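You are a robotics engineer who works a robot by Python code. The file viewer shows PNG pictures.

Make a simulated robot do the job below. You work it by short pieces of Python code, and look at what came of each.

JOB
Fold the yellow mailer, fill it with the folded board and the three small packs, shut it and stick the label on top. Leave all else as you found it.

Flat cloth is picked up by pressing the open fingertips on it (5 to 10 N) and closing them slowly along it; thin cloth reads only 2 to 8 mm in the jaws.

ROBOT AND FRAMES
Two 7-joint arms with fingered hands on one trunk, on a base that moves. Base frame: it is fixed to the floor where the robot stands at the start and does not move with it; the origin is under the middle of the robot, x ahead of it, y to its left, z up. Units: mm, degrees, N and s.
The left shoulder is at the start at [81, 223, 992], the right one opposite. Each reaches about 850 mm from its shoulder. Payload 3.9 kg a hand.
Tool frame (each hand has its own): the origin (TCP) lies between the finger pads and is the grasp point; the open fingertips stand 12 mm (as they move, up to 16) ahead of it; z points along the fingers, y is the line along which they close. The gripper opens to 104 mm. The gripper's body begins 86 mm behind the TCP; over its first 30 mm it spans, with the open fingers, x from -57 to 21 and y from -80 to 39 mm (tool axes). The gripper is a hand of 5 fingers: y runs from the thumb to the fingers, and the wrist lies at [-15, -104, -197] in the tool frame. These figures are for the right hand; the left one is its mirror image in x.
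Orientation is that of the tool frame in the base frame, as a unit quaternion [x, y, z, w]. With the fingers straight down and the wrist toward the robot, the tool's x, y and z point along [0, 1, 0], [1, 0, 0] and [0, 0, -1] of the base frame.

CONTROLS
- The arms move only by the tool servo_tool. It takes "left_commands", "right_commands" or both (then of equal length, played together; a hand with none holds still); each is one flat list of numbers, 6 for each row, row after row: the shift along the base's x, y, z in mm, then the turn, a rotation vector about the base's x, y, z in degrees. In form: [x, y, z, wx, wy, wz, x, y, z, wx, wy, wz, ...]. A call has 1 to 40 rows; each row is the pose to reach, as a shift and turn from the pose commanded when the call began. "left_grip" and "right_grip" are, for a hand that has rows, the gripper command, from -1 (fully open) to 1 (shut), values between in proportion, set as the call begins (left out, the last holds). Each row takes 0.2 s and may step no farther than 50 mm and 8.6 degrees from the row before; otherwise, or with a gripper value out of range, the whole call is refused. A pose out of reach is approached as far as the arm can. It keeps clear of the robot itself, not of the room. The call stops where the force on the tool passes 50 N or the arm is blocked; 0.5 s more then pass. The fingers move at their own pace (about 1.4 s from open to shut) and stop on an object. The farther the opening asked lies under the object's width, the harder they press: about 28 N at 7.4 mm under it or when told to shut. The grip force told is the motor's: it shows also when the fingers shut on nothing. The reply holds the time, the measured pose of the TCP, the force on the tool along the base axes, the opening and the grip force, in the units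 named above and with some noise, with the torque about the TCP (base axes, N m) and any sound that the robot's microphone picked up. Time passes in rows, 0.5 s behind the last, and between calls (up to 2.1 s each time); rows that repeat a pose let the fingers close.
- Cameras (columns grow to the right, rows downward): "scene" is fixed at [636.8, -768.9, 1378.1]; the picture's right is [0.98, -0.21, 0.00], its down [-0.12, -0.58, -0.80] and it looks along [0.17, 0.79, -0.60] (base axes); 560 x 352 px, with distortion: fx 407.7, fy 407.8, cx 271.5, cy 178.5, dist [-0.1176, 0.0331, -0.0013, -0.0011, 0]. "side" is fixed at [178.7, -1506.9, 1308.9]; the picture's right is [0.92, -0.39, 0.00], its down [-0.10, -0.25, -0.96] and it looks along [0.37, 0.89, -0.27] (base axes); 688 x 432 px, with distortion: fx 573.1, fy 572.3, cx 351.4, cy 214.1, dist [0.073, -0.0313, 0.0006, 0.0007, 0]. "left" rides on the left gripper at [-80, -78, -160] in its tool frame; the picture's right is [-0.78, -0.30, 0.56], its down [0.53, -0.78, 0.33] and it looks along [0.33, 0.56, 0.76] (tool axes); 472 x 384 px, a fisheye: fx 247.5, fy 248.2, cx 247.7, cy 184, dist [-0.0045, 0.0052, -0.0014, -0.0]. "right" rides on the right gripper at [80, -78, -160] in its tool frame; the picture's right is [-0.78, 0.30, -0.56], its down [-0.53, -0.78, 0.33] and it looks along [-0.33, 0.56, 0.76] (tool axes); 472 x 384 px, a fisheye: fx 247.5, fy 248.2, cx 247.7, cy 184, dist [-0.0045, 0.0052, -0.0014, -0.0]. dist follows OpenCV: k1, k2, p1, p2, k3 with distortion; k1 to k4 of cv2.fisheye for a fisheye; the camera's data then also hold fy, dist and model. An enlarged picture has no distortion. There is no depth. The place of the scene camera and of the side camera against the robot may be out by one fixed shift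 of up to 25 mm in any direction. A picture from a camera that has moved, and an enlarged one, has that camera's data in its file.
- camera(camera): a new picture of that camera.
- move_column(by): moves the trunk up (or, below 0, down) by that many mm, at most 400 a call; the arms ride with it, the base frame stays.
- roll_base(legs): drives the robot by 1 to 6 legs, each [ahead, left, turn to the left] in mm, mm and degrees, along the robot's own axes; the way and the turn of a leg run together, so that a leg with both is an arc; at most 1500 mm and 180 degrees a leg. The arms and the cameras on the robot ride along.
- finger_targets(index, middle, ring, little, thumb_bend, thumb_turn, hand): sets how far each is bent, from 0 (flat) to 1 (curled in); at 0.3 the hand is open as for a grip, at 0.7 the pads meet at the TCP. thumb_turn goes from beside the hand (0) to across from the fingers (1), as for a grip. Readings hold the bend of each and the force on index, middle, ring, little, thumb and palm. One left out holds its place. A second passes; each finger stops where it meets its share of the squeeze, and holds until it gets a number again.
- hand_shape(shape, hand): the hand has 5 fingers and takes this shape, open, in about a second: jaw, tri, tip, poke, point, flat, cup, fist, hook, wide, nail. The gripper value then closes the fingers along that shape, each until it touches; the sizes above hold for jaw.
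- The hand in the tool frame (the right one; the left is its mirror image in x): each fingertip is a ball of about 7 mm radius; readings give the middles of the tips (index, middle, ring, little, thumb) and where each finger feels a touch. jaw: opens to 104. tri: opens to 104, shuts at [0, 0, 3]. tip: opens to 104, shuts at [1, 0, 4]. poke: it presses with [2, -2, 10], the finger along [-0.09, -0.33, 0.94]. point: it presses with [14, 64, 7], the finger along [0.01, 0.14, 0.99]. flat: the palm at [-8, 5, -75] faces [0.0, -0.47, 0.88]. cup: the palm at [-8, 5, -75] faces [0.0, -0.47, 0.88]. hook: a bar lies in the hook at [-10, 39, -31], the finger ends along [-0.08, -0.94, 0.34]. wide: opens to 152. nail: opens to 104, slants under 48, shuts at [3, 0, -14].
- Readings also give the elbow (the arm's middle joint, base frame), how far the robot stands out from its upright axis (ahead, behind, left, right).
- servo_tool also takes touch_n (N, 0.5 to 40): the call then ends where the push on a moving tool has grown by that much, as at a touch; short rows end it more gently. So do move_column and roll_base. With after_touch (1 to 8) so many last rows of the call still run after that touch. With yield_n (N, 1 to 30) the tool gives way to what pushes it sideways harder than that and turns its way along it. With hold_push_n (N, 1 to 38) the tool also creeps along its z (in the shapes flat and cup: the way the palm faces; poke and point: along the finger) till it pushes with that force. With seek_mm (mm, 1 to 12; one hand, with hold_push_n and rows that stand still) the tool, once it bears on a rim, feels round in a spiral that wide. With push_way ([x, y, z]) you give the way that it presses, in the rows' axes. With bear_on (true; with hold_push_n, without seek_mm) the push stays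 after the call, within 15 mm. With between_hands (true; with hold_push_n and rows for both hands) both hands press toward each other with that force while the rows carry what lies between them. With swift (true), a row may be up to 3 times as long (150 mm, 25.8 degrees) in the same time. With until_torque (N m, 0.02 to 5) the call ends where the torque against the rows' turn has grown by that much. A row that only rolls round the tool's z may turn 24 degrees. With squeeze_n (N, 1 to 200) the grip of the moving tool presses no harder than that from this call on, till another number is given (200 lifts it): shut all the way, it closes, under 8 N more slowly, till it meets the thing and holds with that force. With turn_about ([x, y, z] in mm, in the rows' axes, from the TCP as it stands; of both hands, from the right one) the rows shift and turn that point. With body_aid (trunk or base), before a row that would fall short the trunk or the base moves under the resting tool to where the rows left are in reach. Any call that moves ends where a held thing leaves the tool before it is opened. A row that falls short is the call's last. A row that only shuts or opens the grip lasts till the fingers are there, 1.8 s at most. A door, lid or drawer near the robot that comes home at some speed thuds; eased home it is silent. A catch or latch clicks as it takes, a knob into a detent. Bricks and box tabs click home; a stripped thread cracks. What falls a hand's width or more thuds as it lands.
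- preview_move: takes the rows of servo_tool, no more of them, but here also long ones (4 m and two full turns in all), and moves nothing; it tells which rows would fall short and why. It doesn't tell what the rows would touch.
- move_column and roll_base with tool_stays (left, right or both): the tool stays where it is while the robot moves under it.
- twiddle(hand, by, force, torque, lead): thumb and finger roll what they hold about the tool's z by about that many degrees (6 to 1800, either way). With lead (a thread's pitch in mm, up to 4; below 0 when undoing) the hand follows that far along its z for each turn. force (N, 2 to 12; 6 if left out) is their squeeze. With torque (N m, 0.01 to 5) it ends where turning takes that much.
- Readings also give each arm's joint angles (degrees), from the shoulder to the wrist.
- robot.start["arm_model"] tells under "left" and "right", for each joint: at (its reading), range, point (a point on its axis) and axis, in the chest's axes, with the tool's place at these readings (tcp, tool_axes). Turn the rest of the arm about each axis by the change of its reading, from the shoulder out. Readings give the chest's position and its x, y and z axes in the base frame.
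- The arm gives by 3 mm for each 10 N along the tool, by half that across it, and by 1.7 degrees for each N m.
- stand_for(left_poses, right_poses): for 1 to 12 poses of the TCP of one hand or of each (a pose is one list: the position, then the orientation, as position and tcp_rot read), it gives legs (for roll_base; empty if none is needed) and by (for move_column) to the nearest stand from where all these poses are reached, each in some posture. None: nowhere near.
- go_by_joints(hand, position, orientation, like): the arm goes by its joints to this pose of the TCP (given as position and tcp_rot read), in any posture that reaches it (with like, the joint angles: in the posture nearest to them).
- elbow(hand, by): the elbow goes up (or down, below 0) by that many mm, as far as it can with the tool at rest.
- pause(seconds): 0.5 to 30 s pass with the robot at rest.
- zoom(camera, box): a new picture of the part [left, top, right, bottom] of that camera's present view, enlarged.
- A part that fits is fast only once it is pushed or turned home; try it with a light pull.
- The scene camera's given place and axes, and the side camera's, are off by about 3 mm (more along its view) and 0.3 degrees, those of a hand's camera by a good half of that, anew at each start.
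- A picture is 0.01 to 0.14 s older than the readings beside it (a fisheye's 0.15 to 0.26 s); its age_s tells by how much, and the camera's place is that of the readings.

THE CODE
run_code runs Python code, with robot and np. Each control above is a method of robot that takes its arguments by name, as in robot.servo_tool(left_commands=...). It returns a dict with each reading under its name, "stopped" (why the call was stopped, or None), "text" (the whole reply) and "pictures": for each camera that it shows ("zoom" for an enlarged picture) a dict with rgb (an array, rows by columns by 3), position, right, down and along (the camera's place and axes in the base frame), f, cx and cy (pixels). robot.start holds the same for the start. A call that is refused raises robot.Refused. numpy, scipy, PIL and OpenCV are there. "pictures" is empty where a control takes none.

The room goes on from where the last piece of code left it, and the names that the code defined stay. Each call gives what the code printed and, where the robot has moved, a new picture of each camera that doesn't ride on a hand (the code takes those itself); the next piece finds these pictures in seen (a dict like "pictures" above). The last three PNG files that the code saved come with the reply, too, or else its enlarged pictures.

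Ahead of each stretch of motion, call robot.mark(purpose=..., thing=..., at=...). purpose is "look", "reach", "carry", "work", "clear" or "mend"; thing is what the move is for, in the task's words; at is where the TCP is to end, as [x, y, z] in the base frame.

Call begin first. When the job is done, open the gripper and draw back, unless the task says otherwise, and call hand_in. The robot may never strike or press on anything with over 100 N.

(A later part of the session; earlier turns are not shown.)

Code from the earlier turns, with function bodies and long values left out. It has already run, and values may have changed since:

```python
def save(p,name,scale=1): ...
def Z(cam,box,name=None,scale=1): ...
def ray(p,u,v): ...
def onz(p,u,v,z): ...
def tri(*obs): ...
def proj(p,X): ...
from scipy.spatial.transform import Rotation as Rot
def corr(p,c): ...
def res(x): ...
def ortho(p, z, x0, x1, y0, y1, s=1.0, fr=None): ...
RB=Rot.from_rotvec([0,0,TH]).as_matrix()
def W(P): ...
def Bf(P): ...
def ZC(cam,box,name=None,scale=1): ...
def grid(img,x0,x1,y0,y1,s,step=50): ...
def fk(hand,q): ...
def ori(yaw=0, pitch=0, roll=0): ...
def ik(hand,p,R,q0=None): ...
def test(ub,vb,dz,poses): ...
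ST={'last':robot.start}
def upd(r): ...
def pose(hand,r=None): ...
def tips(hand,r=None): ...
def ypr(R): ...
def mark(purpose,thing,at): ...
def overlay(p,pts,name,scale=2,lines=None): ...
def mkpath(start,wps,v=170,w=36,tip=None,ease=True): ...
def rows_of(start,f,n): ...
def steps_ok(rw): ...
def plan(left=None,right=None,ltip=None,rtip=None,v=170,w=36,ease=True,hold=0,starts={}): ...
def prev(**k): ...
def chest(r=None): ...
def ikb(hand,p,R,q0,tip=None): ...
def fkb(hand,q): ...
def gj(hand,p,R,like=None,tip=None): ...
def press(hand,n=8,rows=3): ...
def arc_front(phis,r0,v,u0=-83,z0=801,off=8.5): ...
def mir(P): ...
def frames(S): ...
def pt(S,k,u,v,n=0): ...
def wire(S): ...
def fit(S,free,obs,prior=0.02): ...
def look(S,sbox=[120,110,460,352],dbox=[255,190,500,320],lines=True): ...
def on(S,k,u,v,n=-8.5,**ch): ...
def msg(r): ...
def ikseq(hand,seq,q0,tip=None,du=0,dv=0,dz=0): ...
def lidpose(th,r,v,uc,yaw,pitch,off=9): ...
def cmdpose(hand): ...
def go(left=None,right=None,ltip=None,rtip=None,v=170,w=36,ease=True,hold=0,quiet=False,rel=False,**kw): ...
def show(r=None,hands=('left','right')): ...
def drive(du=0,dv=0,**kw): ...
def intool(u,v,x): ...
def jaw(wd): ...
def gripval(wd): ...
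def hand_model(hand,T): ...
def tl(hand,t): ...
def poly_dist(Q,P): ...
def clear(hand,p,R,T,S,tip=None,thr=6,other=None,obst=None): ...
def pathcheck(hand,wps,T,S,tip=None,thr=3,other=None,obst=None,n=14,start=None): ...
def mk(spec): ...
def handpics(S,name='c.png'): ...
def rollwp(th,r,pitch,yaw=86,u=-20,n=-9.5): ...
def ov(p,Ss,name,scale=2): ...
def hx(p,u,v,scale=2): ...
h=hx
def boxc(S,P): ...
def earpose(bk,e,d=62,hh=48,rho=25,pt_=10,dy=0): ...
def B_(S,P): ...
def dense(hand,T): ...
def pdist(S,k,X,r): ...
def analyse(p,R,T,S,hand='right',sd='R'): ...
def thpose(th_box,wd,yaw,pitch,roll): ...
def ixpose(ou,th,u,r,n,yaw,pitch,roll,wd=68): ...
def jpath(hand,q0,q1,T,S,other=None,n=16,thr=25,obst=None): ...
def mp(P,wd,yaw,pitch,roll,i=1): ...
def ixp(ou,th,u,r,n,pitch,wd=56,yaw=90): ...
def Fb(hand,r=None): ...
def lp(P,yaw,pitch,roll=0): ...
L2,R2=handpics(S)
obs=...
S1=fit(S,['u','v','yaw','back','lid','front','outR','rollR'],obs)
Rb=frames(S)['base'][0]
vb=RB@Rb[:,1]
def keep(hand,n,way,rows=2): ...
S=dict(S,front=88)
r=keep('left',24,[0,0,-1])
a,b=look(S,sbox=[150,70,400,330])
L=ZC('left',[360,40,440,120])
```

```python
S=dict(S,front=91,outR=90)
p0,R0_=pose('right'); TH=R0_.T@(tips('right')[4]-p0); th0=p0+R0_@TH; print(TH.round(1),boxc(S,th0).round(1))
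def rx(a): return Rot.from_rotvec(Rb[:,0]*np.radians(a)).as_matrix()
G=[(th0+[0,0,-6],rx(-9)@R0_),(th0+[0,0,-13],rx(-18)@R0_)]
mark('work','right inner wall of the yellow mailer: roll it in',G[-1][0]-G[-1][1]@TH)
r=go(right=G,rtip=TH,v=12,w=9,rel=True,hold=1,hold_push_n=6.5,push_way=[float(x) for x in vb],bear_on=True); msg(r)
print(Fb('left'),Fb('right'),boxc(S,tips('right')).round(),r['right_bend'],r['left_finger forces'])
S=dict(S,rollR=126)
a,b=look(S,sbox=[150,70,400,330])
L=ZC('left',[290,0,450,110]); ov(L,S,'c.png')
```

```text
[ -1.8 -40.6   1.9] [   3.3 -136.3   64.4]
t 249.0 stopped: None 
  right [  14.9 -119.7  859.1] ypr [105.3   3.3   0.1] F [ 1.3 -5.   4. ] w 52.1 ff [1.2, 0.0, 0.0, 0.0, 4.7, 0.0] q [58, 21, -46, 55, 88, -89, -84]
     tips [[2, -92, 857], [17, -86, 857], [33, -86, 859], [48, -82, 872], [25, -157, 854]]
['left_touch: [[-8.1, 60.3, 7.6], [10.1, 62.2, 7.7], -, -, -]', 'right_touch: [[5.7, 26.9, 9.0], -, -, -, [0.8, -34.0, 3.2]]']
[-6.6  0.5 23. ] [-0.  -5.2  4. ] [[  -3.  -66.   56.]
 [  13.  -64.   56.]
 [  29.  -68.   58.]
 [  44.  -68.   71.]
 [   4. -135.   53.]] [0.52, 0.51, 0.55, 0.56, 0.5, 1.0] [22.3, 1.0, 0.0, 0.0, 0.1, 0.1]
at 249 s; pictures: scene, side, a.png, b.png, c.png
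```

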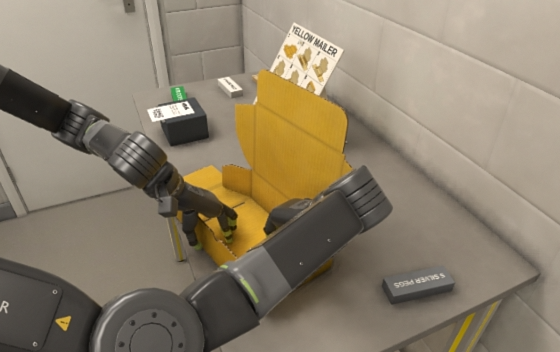

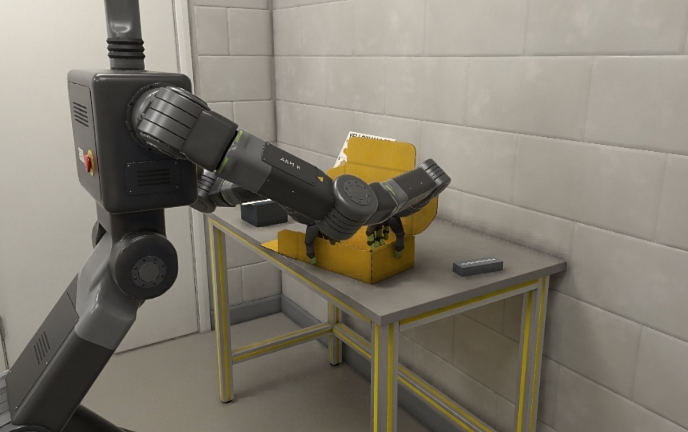

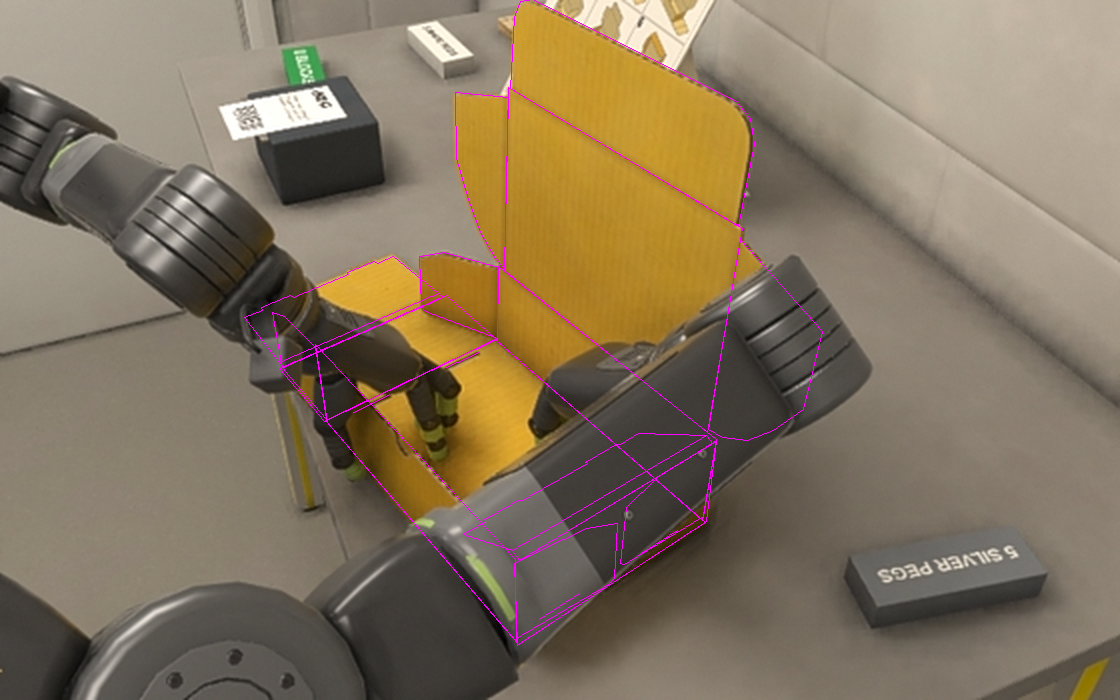

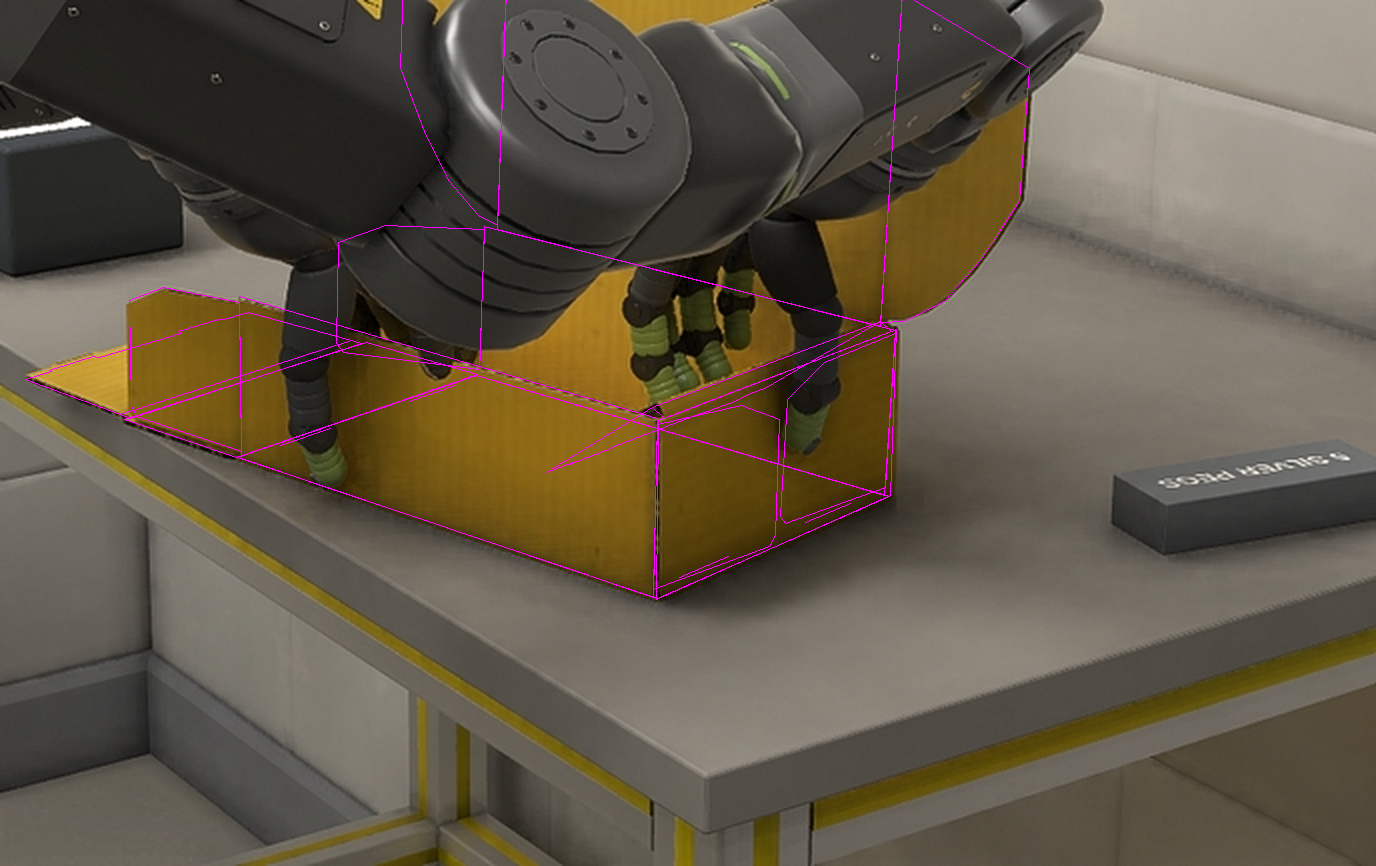

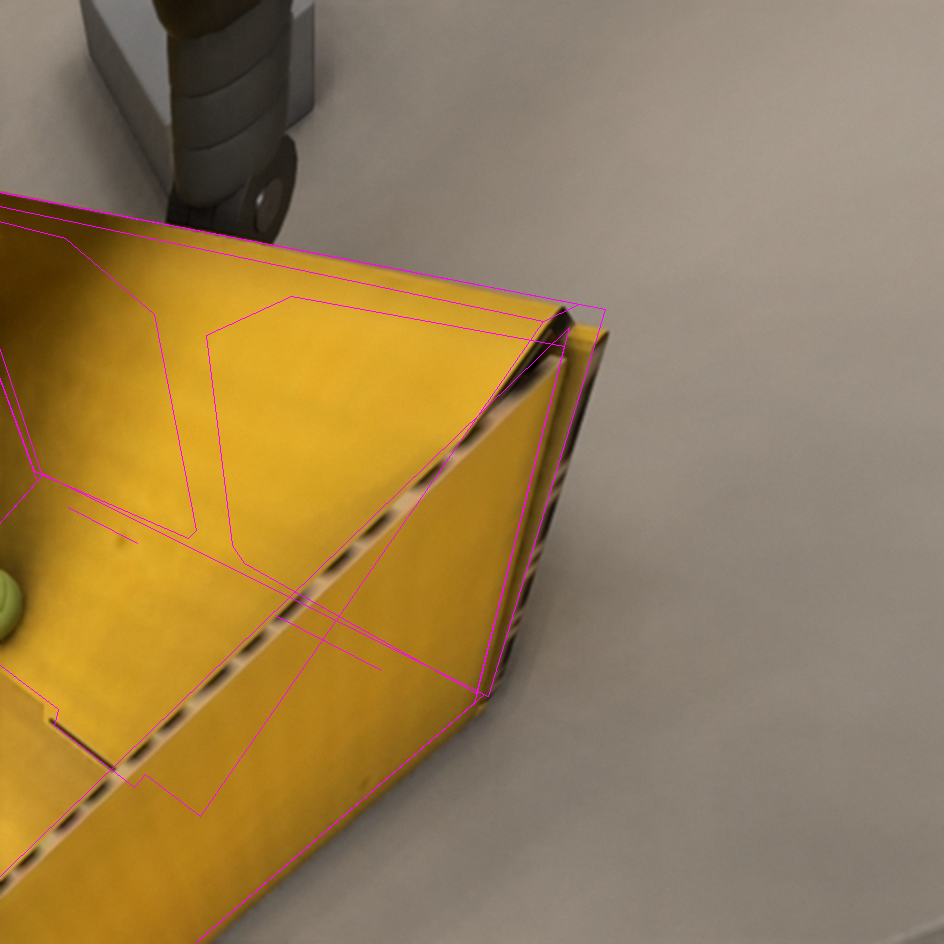

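```python
r=upd(robot.servo_tool(right_commands=[0]*6,squeeze_n=9))
r=upd(robot.finger_targets(thumb_bend=0.72,hand='right')); print(r['right_bend'],r['right_finger forces'],Fb('right'),Fb('left'),boxc(S,tips('right')).round())
F=Fb('right')
if 3.5<-F[1]<12:
    p0,R0_=pose('right')
    r=go(right=[(p0+Rb@[0,-7,-7],R0_),(p0+Rb@[0,-15,-13],R0_)],v=9,rel=True,ease=False); msg(r)
    print(r['right_bend'],Fb('left'),Fb('right'),boxc(S,tips('right')).round())
S=dict(S,rollR=143)
a,b=look(S,sbox=[150,70,400,330])
L=ZC('left',[290,0,450,110]); ov(L,S,'c.png')
```

```text
[0.52, 0.51, 0.55, 0.56, 0.46, 1.0] [1.3, 0.0, 0.0, 0.0, 5.5, 0.1] [ 0.  -5.   4.7] [-5.4  0.9 22.9] [[  -3.  -67.   56.]
 [  13.  -64.   56.]
 [  29.  -69.   58.]
 [  44.  -68.   71.]
 [   4. -136.   54.]]
t 253.1 stopped: None 
  right [  17.2 -132.7  845.3] ypr [105.2   3.4   0. ] F [ 0.6 -2.3  2.8] w 42.9 ff [0.9, 0.0, 0.8, 0.0, 3.1, 0.0] q [57, 20, -46, 51, 88, -89, -88]
     tips [[4, -105, 843], [19, -99, 843], [36, -99, 845], [50, -95, 859], [25, -159, 840]]
['left_touch: [[-7.7, 61.3, 7.8], [8.8, 62.9, 8.3], -, -, -]', 'right_touch: [[6.1, 25.6, 7.7], -, [-27.2, 21.9, 4.4], -, [1.2, -21.8, 5.6]]']
[0.52, 0.51, 0.55, 0.56, 0.6, 1.0] [-4.8  0.4 23. ] [ 0.  -2.3  2.8] [[  -4.  -79.   42.]
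 [  12.  -77.   42.]
 [  28.  -81.   44.]
 [  43.  -81.   58.]
 [   2. -136.   39.]]
at 253 s; pictures: scene, side, a.png, b.png, c.png
```

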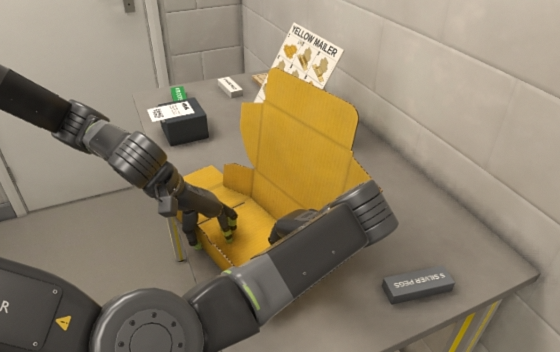

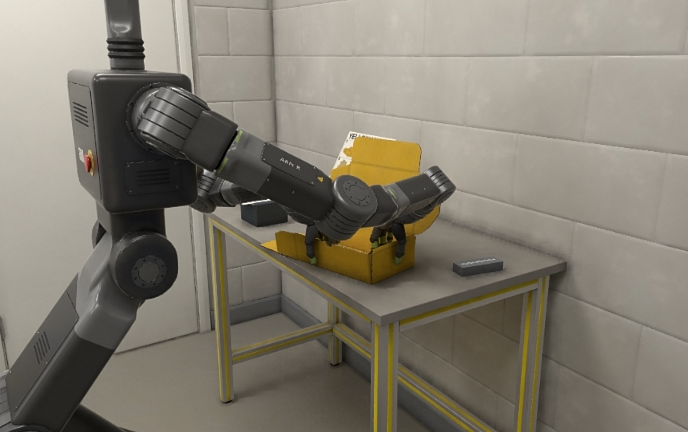

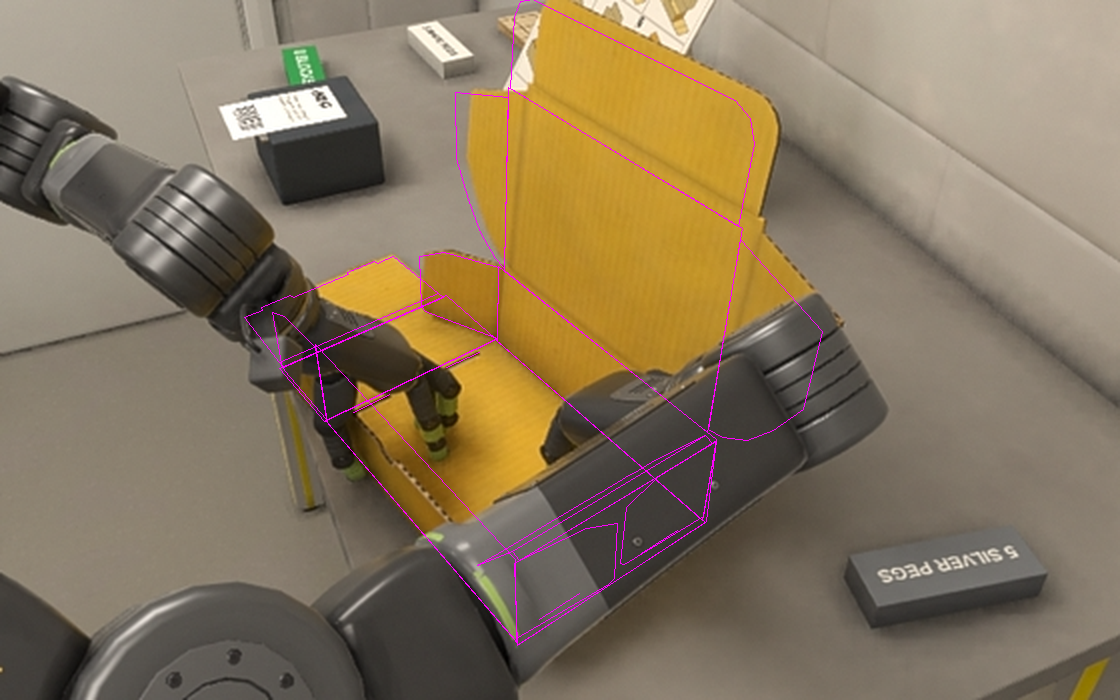

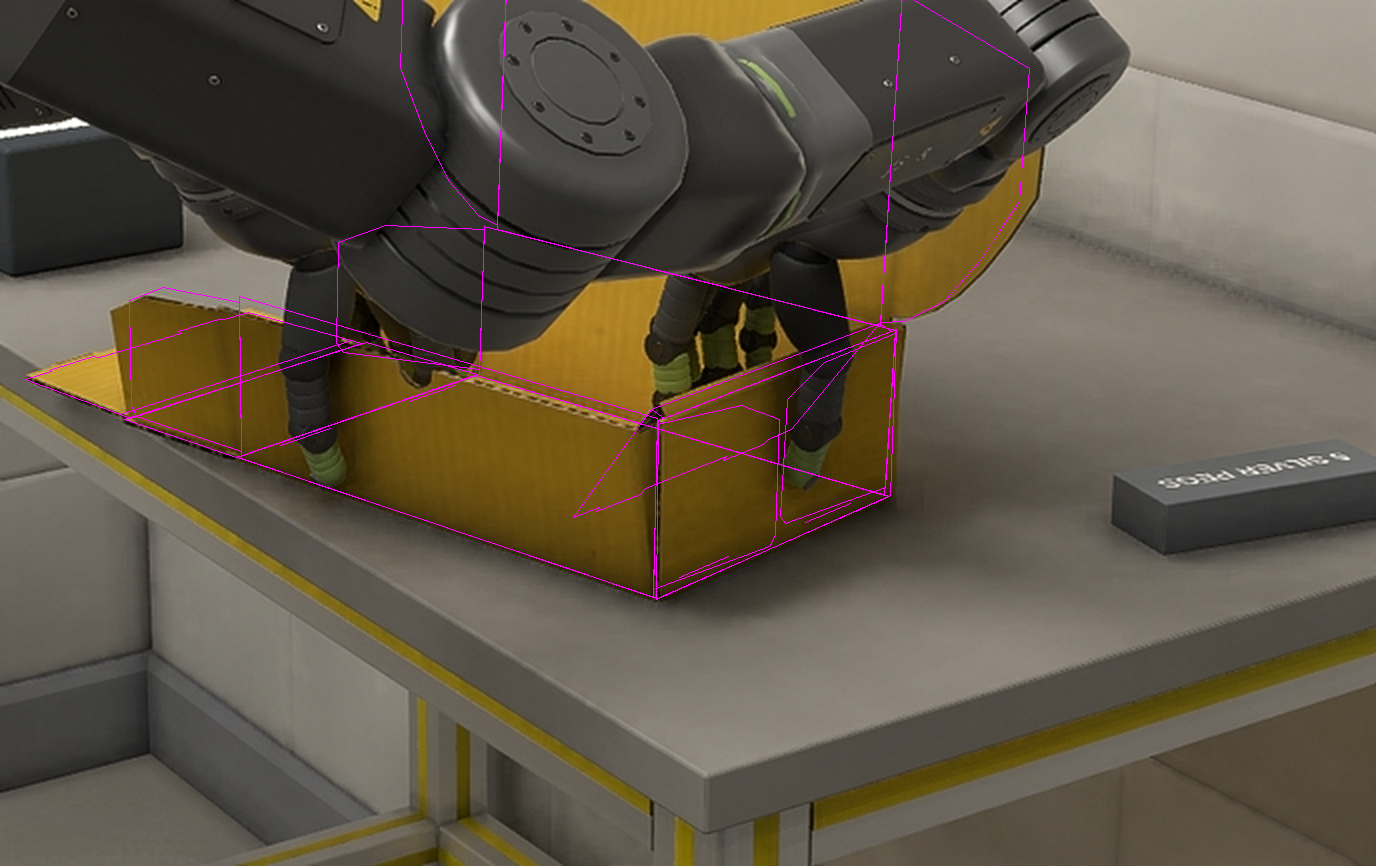

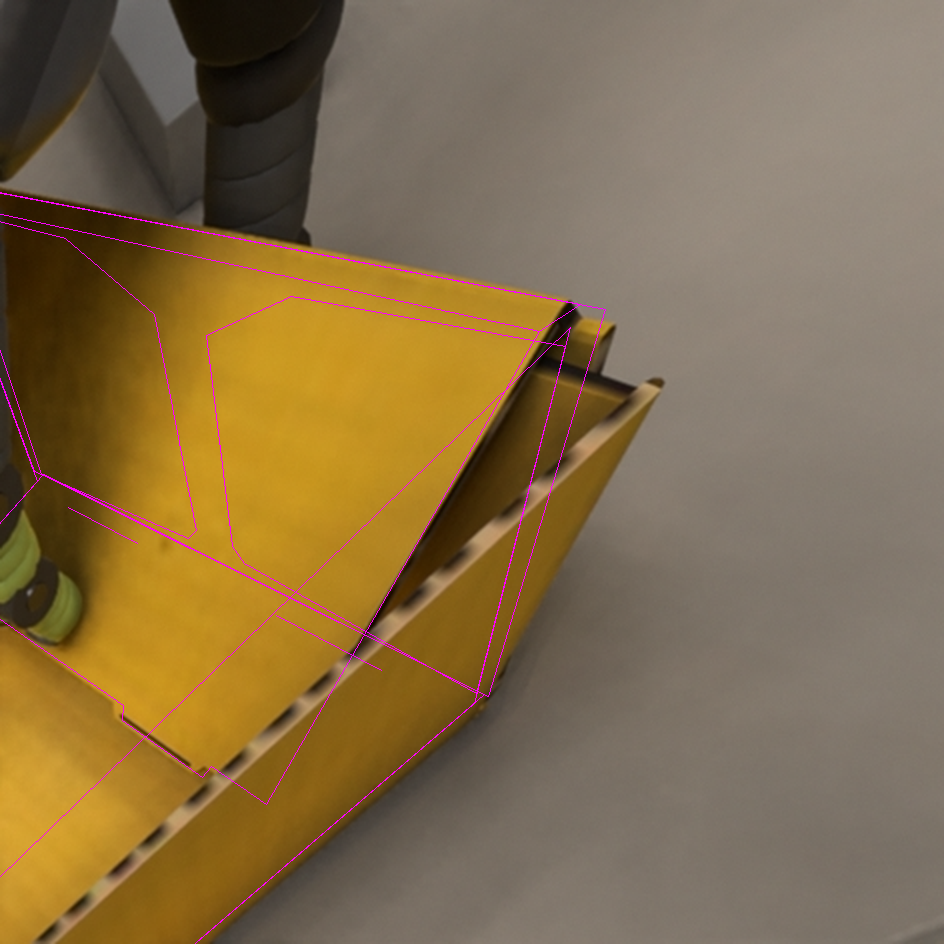

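```python
import inspect
print(S)
S['front']=82; S['back']=82
a,b=look(S)
L2,R2=handpics(S)
```

```text
{'u': -11.9, 'v': -27.2, 'yaw': 14.5, 'front': 91, 'back': 87.0, 'lid': -0.2, 'z': 0, 'tuck': -2, 'wR': 1.6, 'ebR': 90, 'efR': 87.2, 'outR': 90, 'rollR': 143, 'ebL': 24, 'tilt': 0, 'roll': 0}
at 253 s; pictures: a.png, b.png, c.png
```

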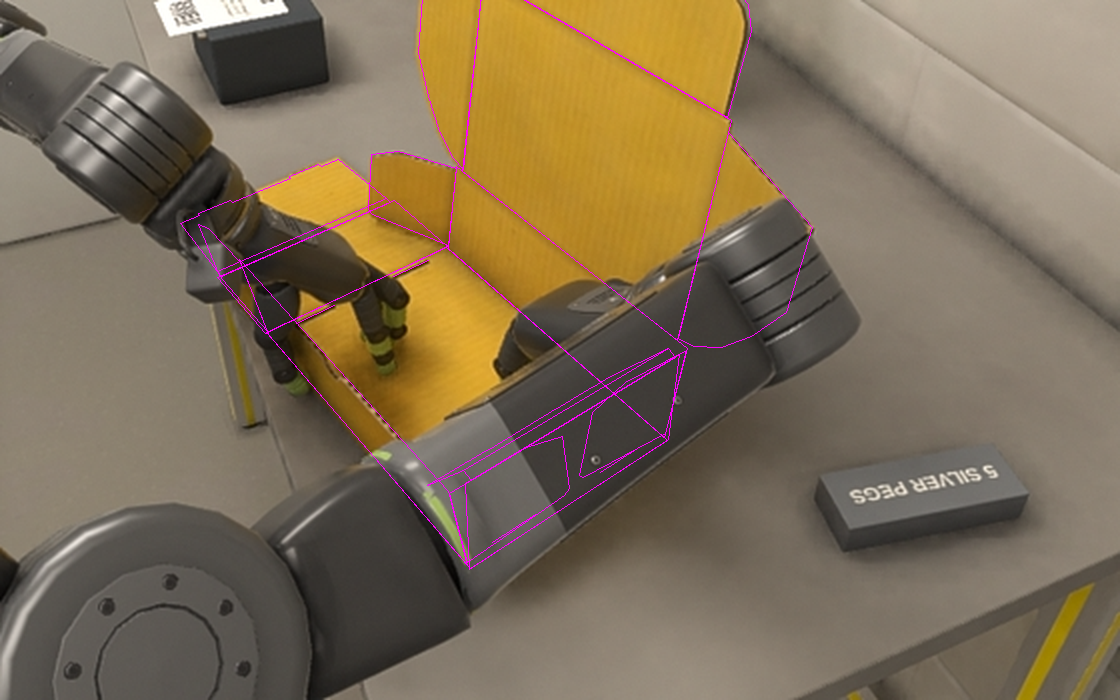

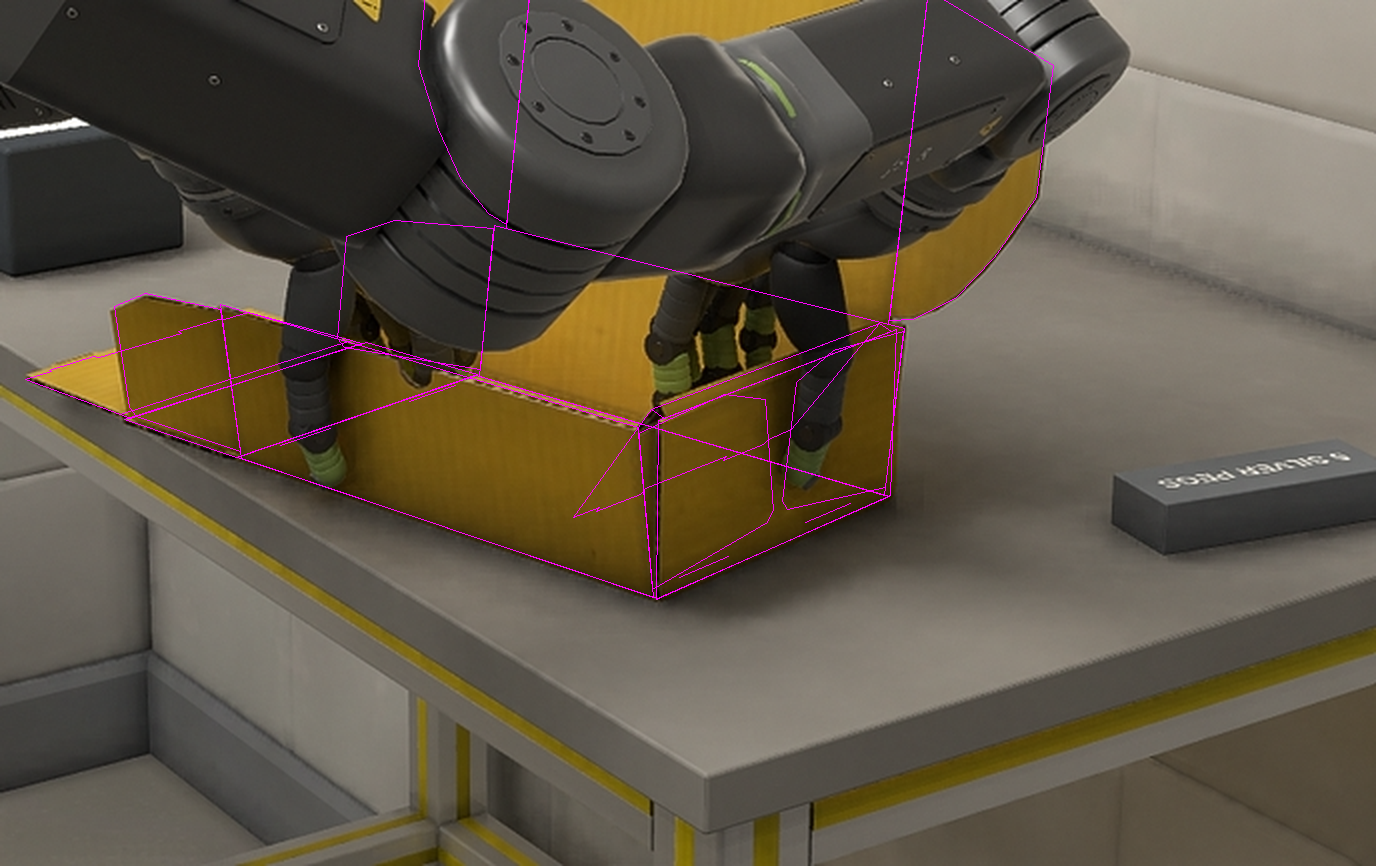

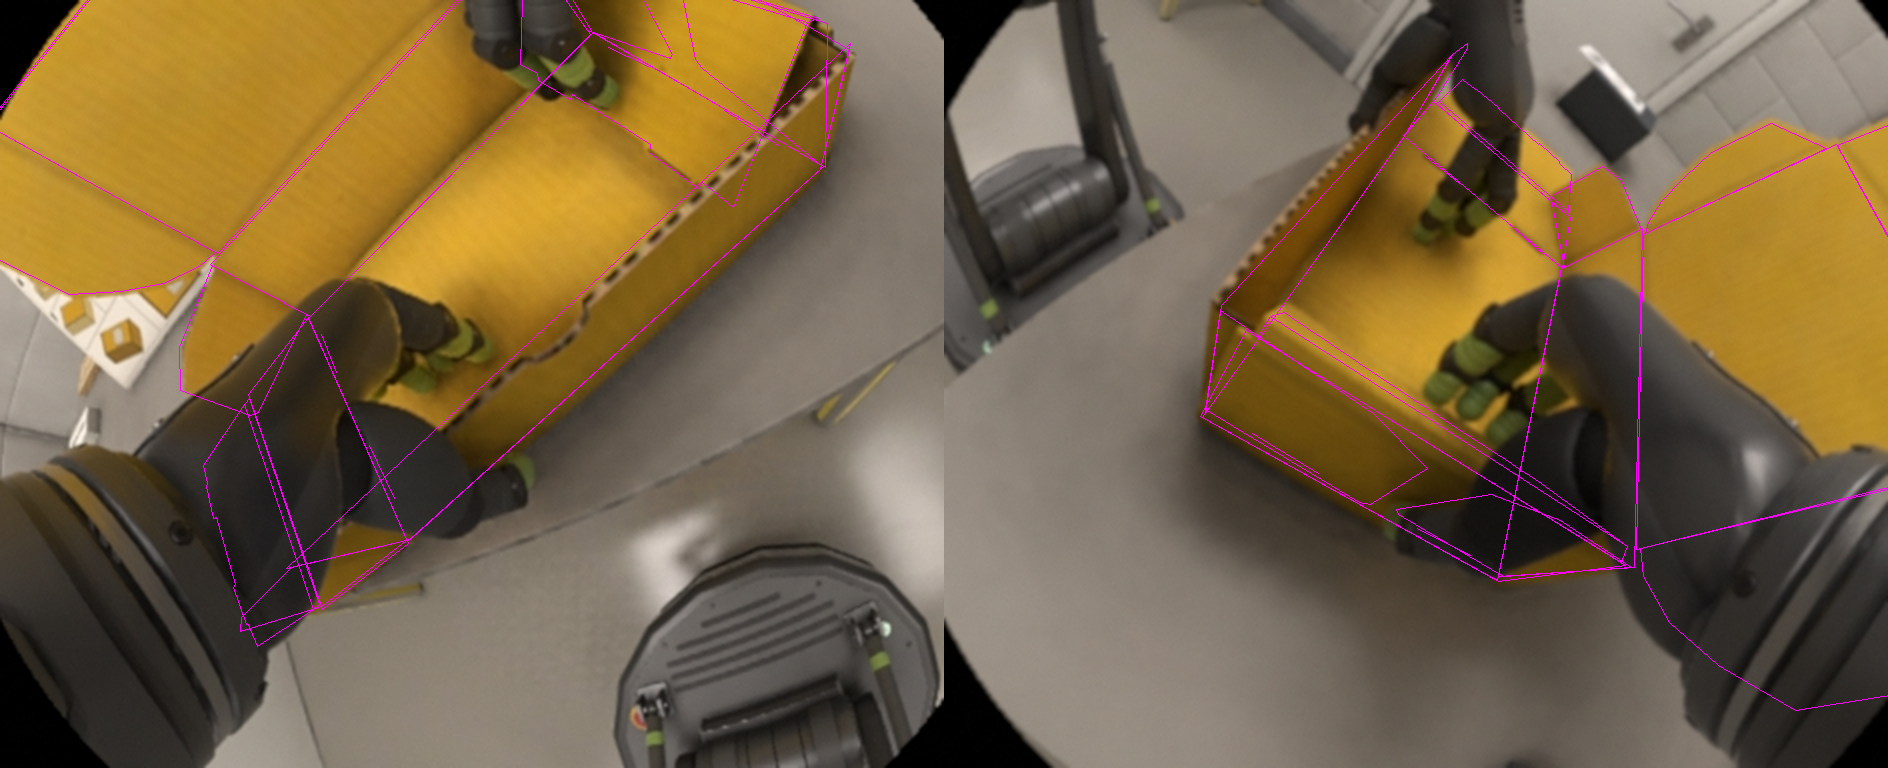

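```python
import linecache
keys=[k for k in linecache.cache if k.startswith('code')]
keys.sort(key=lambda k:int(k[4:]))
print(keys[-12:])
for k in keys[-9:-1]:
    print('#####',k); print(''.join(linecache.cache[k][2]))
print(ST['last']['text'])
```

```text
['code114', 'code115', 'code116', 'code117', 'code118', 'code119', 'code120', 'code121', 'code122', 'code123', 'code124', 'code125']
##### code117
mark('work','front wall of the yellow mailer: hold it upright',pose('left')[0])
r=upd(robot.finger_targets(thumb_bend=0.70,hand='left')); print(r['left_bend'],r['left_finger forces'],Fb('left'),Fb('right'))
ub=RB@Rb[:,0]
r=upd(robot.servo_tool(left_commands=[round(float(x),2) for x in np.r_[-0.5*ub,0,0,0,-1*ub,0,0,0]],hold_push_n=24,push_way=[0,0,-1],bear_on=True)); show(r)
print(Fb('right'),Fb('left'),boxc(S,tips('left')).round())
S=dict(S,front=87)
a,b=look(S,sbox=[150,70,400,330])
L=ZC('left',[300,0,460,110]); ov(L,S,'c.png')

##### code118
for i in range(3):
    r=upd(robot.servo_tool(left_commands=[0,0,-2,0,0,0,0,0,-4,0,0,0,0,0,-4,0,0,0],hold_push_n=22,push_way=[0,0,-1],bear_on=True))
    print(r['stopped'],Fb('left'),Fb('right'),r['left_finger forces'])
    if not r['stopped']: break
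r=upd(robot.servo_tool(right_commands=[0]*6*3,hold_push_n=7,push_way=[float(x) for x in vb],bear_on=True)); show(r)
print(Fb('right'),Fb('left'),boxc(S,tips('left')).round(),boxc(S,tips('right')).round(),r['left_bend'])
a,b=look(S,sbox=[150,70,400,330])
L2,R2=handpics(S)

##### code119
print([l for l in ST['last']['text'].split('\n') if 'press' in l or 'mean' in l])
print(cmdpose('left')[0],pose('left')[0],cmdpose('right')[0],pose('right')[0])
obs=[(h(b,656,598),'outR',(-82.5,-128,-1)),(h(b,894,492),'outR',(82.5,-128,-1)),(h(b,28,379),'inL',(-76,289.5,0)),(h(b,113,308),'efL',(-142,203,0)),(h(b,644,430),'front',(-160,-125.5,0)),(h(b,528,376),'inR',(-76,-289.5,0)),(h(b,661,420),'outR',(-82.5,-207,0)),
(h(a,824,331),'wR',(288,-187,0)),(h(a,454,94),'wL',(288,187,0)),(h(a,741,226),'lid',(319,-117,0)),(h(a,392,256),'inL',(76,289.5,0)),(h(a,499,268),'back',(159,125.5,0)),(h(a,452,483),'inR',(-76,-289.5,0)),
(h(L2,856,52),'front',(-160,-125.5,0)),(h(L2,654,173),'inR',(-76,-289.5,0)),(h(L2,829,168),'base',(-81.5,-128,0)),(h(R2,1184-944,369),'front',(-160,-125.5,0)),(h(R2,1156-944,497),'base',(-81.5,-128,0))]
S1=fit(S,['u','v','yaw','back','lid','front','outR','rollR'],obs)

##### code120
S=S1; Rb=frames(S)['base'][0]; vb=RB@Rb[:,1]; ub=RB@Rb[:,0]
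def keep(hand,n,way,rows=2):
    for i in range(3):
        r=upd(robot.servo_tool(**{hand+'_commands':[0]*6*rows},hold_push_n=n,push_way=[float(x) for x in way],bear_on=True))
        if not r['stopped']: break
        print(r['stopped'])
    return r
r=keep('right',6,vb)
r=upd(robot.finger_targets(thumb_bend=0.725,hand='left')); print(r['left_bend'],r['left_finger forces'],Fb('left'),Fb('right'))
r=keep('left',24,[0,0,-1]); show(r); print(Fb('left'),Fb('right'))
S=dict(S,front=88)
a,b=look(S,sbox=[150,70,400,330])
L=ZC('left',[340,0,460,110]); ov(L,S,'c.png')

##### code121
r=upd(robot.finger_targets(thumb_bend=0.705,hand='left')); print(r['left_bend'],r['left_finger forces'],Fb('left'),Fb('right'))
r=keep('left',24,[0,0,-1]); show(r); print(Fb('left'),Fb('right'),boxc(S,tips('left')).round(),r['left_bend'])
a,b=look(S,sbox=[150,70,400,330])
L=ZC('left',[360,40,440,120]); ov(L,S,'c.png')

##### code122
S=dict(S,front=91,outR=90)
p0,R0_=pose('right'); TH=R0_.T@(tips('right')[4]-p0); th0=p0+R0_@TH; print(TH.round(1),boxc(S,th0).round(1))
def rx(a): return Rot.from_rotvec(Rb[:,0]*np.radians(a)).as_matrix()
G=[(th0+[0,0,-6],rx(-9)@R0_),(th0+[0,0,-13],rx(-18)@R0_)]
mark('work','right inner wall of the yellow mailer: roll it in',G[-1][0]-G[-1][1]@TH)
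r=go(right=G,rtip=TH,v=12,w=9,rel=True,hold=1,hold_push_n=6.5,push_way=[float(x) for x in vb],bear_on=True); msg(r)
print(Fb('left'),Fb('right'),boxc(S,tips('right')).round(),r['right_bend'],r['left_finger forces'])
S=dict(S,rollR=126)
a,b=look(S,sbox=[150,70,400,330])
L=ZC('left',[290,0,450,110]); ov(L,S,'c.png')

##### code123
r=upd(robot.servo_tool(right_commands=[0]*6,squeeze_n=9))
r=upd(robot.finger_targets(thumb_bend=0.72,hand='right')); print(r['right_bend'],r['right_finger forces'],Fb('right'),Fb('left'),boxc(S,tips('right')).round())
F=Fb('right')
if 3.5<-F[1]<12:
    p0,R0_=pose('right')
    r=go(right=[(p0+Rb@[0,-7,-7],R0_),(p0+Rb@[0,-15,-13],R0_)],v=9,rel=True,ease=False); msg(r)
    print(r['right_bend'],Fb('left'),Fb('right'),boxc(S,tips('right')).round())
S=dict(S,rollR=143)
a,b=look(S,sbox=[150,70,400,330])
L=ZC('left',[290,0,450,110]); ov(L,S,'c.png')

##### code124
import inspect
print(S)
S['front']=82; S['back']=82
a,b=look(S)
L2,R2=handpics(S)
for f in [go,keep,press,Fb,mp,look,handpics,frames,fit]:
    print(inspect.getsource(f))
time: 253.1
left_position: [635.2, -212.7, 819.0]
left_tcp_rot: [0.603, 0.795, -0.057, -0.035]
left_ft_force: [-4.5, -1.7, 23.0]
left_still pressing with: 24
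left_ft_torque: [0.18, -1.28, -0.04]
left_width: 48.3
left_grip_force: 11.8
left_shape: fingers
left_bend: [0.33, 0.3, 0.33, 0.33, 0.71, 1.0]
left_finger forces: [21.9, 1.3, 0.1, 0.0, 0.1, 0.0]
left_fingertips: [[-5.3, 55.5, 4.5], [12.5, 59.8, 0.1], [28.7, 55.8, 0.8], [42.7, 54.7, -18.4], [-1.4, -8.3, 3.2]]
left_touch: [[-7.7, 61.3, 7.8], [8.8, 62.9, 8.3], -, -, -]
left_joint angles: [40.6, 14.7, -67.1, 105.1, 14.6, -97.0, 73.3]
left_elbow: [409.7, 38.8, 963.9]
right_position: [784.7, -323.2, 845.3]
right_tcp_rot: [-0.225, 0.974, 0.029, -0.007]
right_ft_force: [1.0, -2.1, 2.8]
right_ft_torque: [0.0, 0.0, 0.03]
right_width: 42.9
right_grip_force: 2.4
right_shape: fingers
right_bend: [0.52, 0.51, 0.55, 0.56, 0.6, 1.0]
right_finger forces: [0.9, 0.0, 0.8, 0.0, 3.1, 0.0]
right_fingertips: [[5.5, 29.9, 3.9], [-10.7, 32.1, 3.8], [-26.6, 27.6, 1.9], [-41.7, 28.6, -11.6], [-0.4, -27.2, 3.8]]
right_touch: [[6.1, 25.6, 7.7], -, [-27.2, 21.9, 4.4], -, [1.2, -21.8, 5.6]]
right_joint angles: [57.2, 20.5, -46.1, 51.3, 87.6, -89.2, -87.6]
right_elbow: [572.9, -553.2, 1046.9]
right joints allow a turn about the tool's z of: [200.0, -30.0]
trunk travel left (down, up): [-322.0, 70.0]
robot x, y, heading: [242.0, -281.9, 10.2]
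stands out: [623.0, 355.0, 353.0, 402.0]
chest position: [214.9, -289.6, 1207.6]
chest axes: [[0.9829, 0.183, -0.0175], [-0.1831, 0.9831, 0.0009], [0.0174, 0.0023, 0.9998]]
at 253 s; pictures: none, as the robot has not moved
```

```python
p0,R0_=pose('right')
print(boxc(S,p0).round(1))
mark('work','right inner wall of the yellow mailer: press it out against the ears',p0+Rb@[0,-16,-3])
r=go(right=[(p0+Rb@[0,-8,-2],R0_),(p0+Rb@[0,-16,-3],R0_)],v=12,rel=True,ease=False); msg(r)
print(r['right_bend'],r['right_finger forces'],Fb('left'),Fb('right'),boxc(S,tips('right')).round())
if not r['stopped'] and np.linalg.norm(Fb('right'))<10:
    r=upd(robot.finger_targets(index=0.7,middle=0.7,ring=0.7,little=0.6,hand='right')); msg(r)
    print(r['right_bend'],r['right_finger forces'],Fb('left'),Fb('right'),boxc(S,tips('right')).round())
S=dict(S,rollR=175)
a,b=look(S,sbox=[150,70,400,330])
L=ZC('left',[290,0,450,110]); ov(L,S,'c.png')
```

```text
[   1.8 -109.4   44.3]
t 255.1 stopped: None 
  right [  19.  -144.1  843.3] ypr [105.5   3.7   0.1] F [-1.3  6.   0.4] w 37.8 ff [2.8, 1.0, 2.8, 0.1, 0.7, 0.1] q [58, 21, -46, 49, 88, -90, -90]
     tips [[4, -113, 840], [20, -108, 841], [37, -108, 845], [52, -106, 857], [24, -162, 837]]
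['left_touch: [[-8.3, 61.9, 7.4], [11.5, 63.8, 7.1], -, -, -]', 'right_touch: [[5.8, 28.5, 6.9], [-11.1, 29.4, 7.9], [-26.9, 25.2, 2.6], -, [0.3, -11.5, 5.1]]']
[0.49, 0.49, 0.52, 0.56, 0.66, 1.0] [2.8, 1.0, 2.8, 0.1, 0.7, 0.1] [-4.3  0.4 22.3] [0.2 6.1 0.4] [[  -6.  -87.   39.]
 [  11.  -86.   40.]
 [  28.  -91.   44.]
 [  42.  -92.   56.]
 [   1. -139.   36.]]
['left_mean force: [-3.98, -2.07, 22.94]', 'left_touch: [[-9.6, 61.8, 8.1], [10.6, 62.9, 7.2], -, -, -]', 'right_mean force: [-2.01, 5.23, 1.88]', 'right_touch: [[7.3, 28.2, 7.1], [-10.7, 28.9, 7.3], [-29.2, 26.6, 3.5], -, [-0.3, -9.9, 4.9]]']
[0.49, 0.49, 0.52, 0.6, 0.68, 1.0] [3.2, 2.2, 3.1, 0.1, 3.0, 0.1] [-4.5 -0.2 22.9] [0.4 5.6 1.9] [[  -6.  -89.   39.]
 [  12.  -88.   39.]
 [  30.  -91.   42.]
 [  44.  -99.   56.]
 [   3. -138.   36.]]
at 256 s; pictures: scene, side, a.png, b.png, c.png
```

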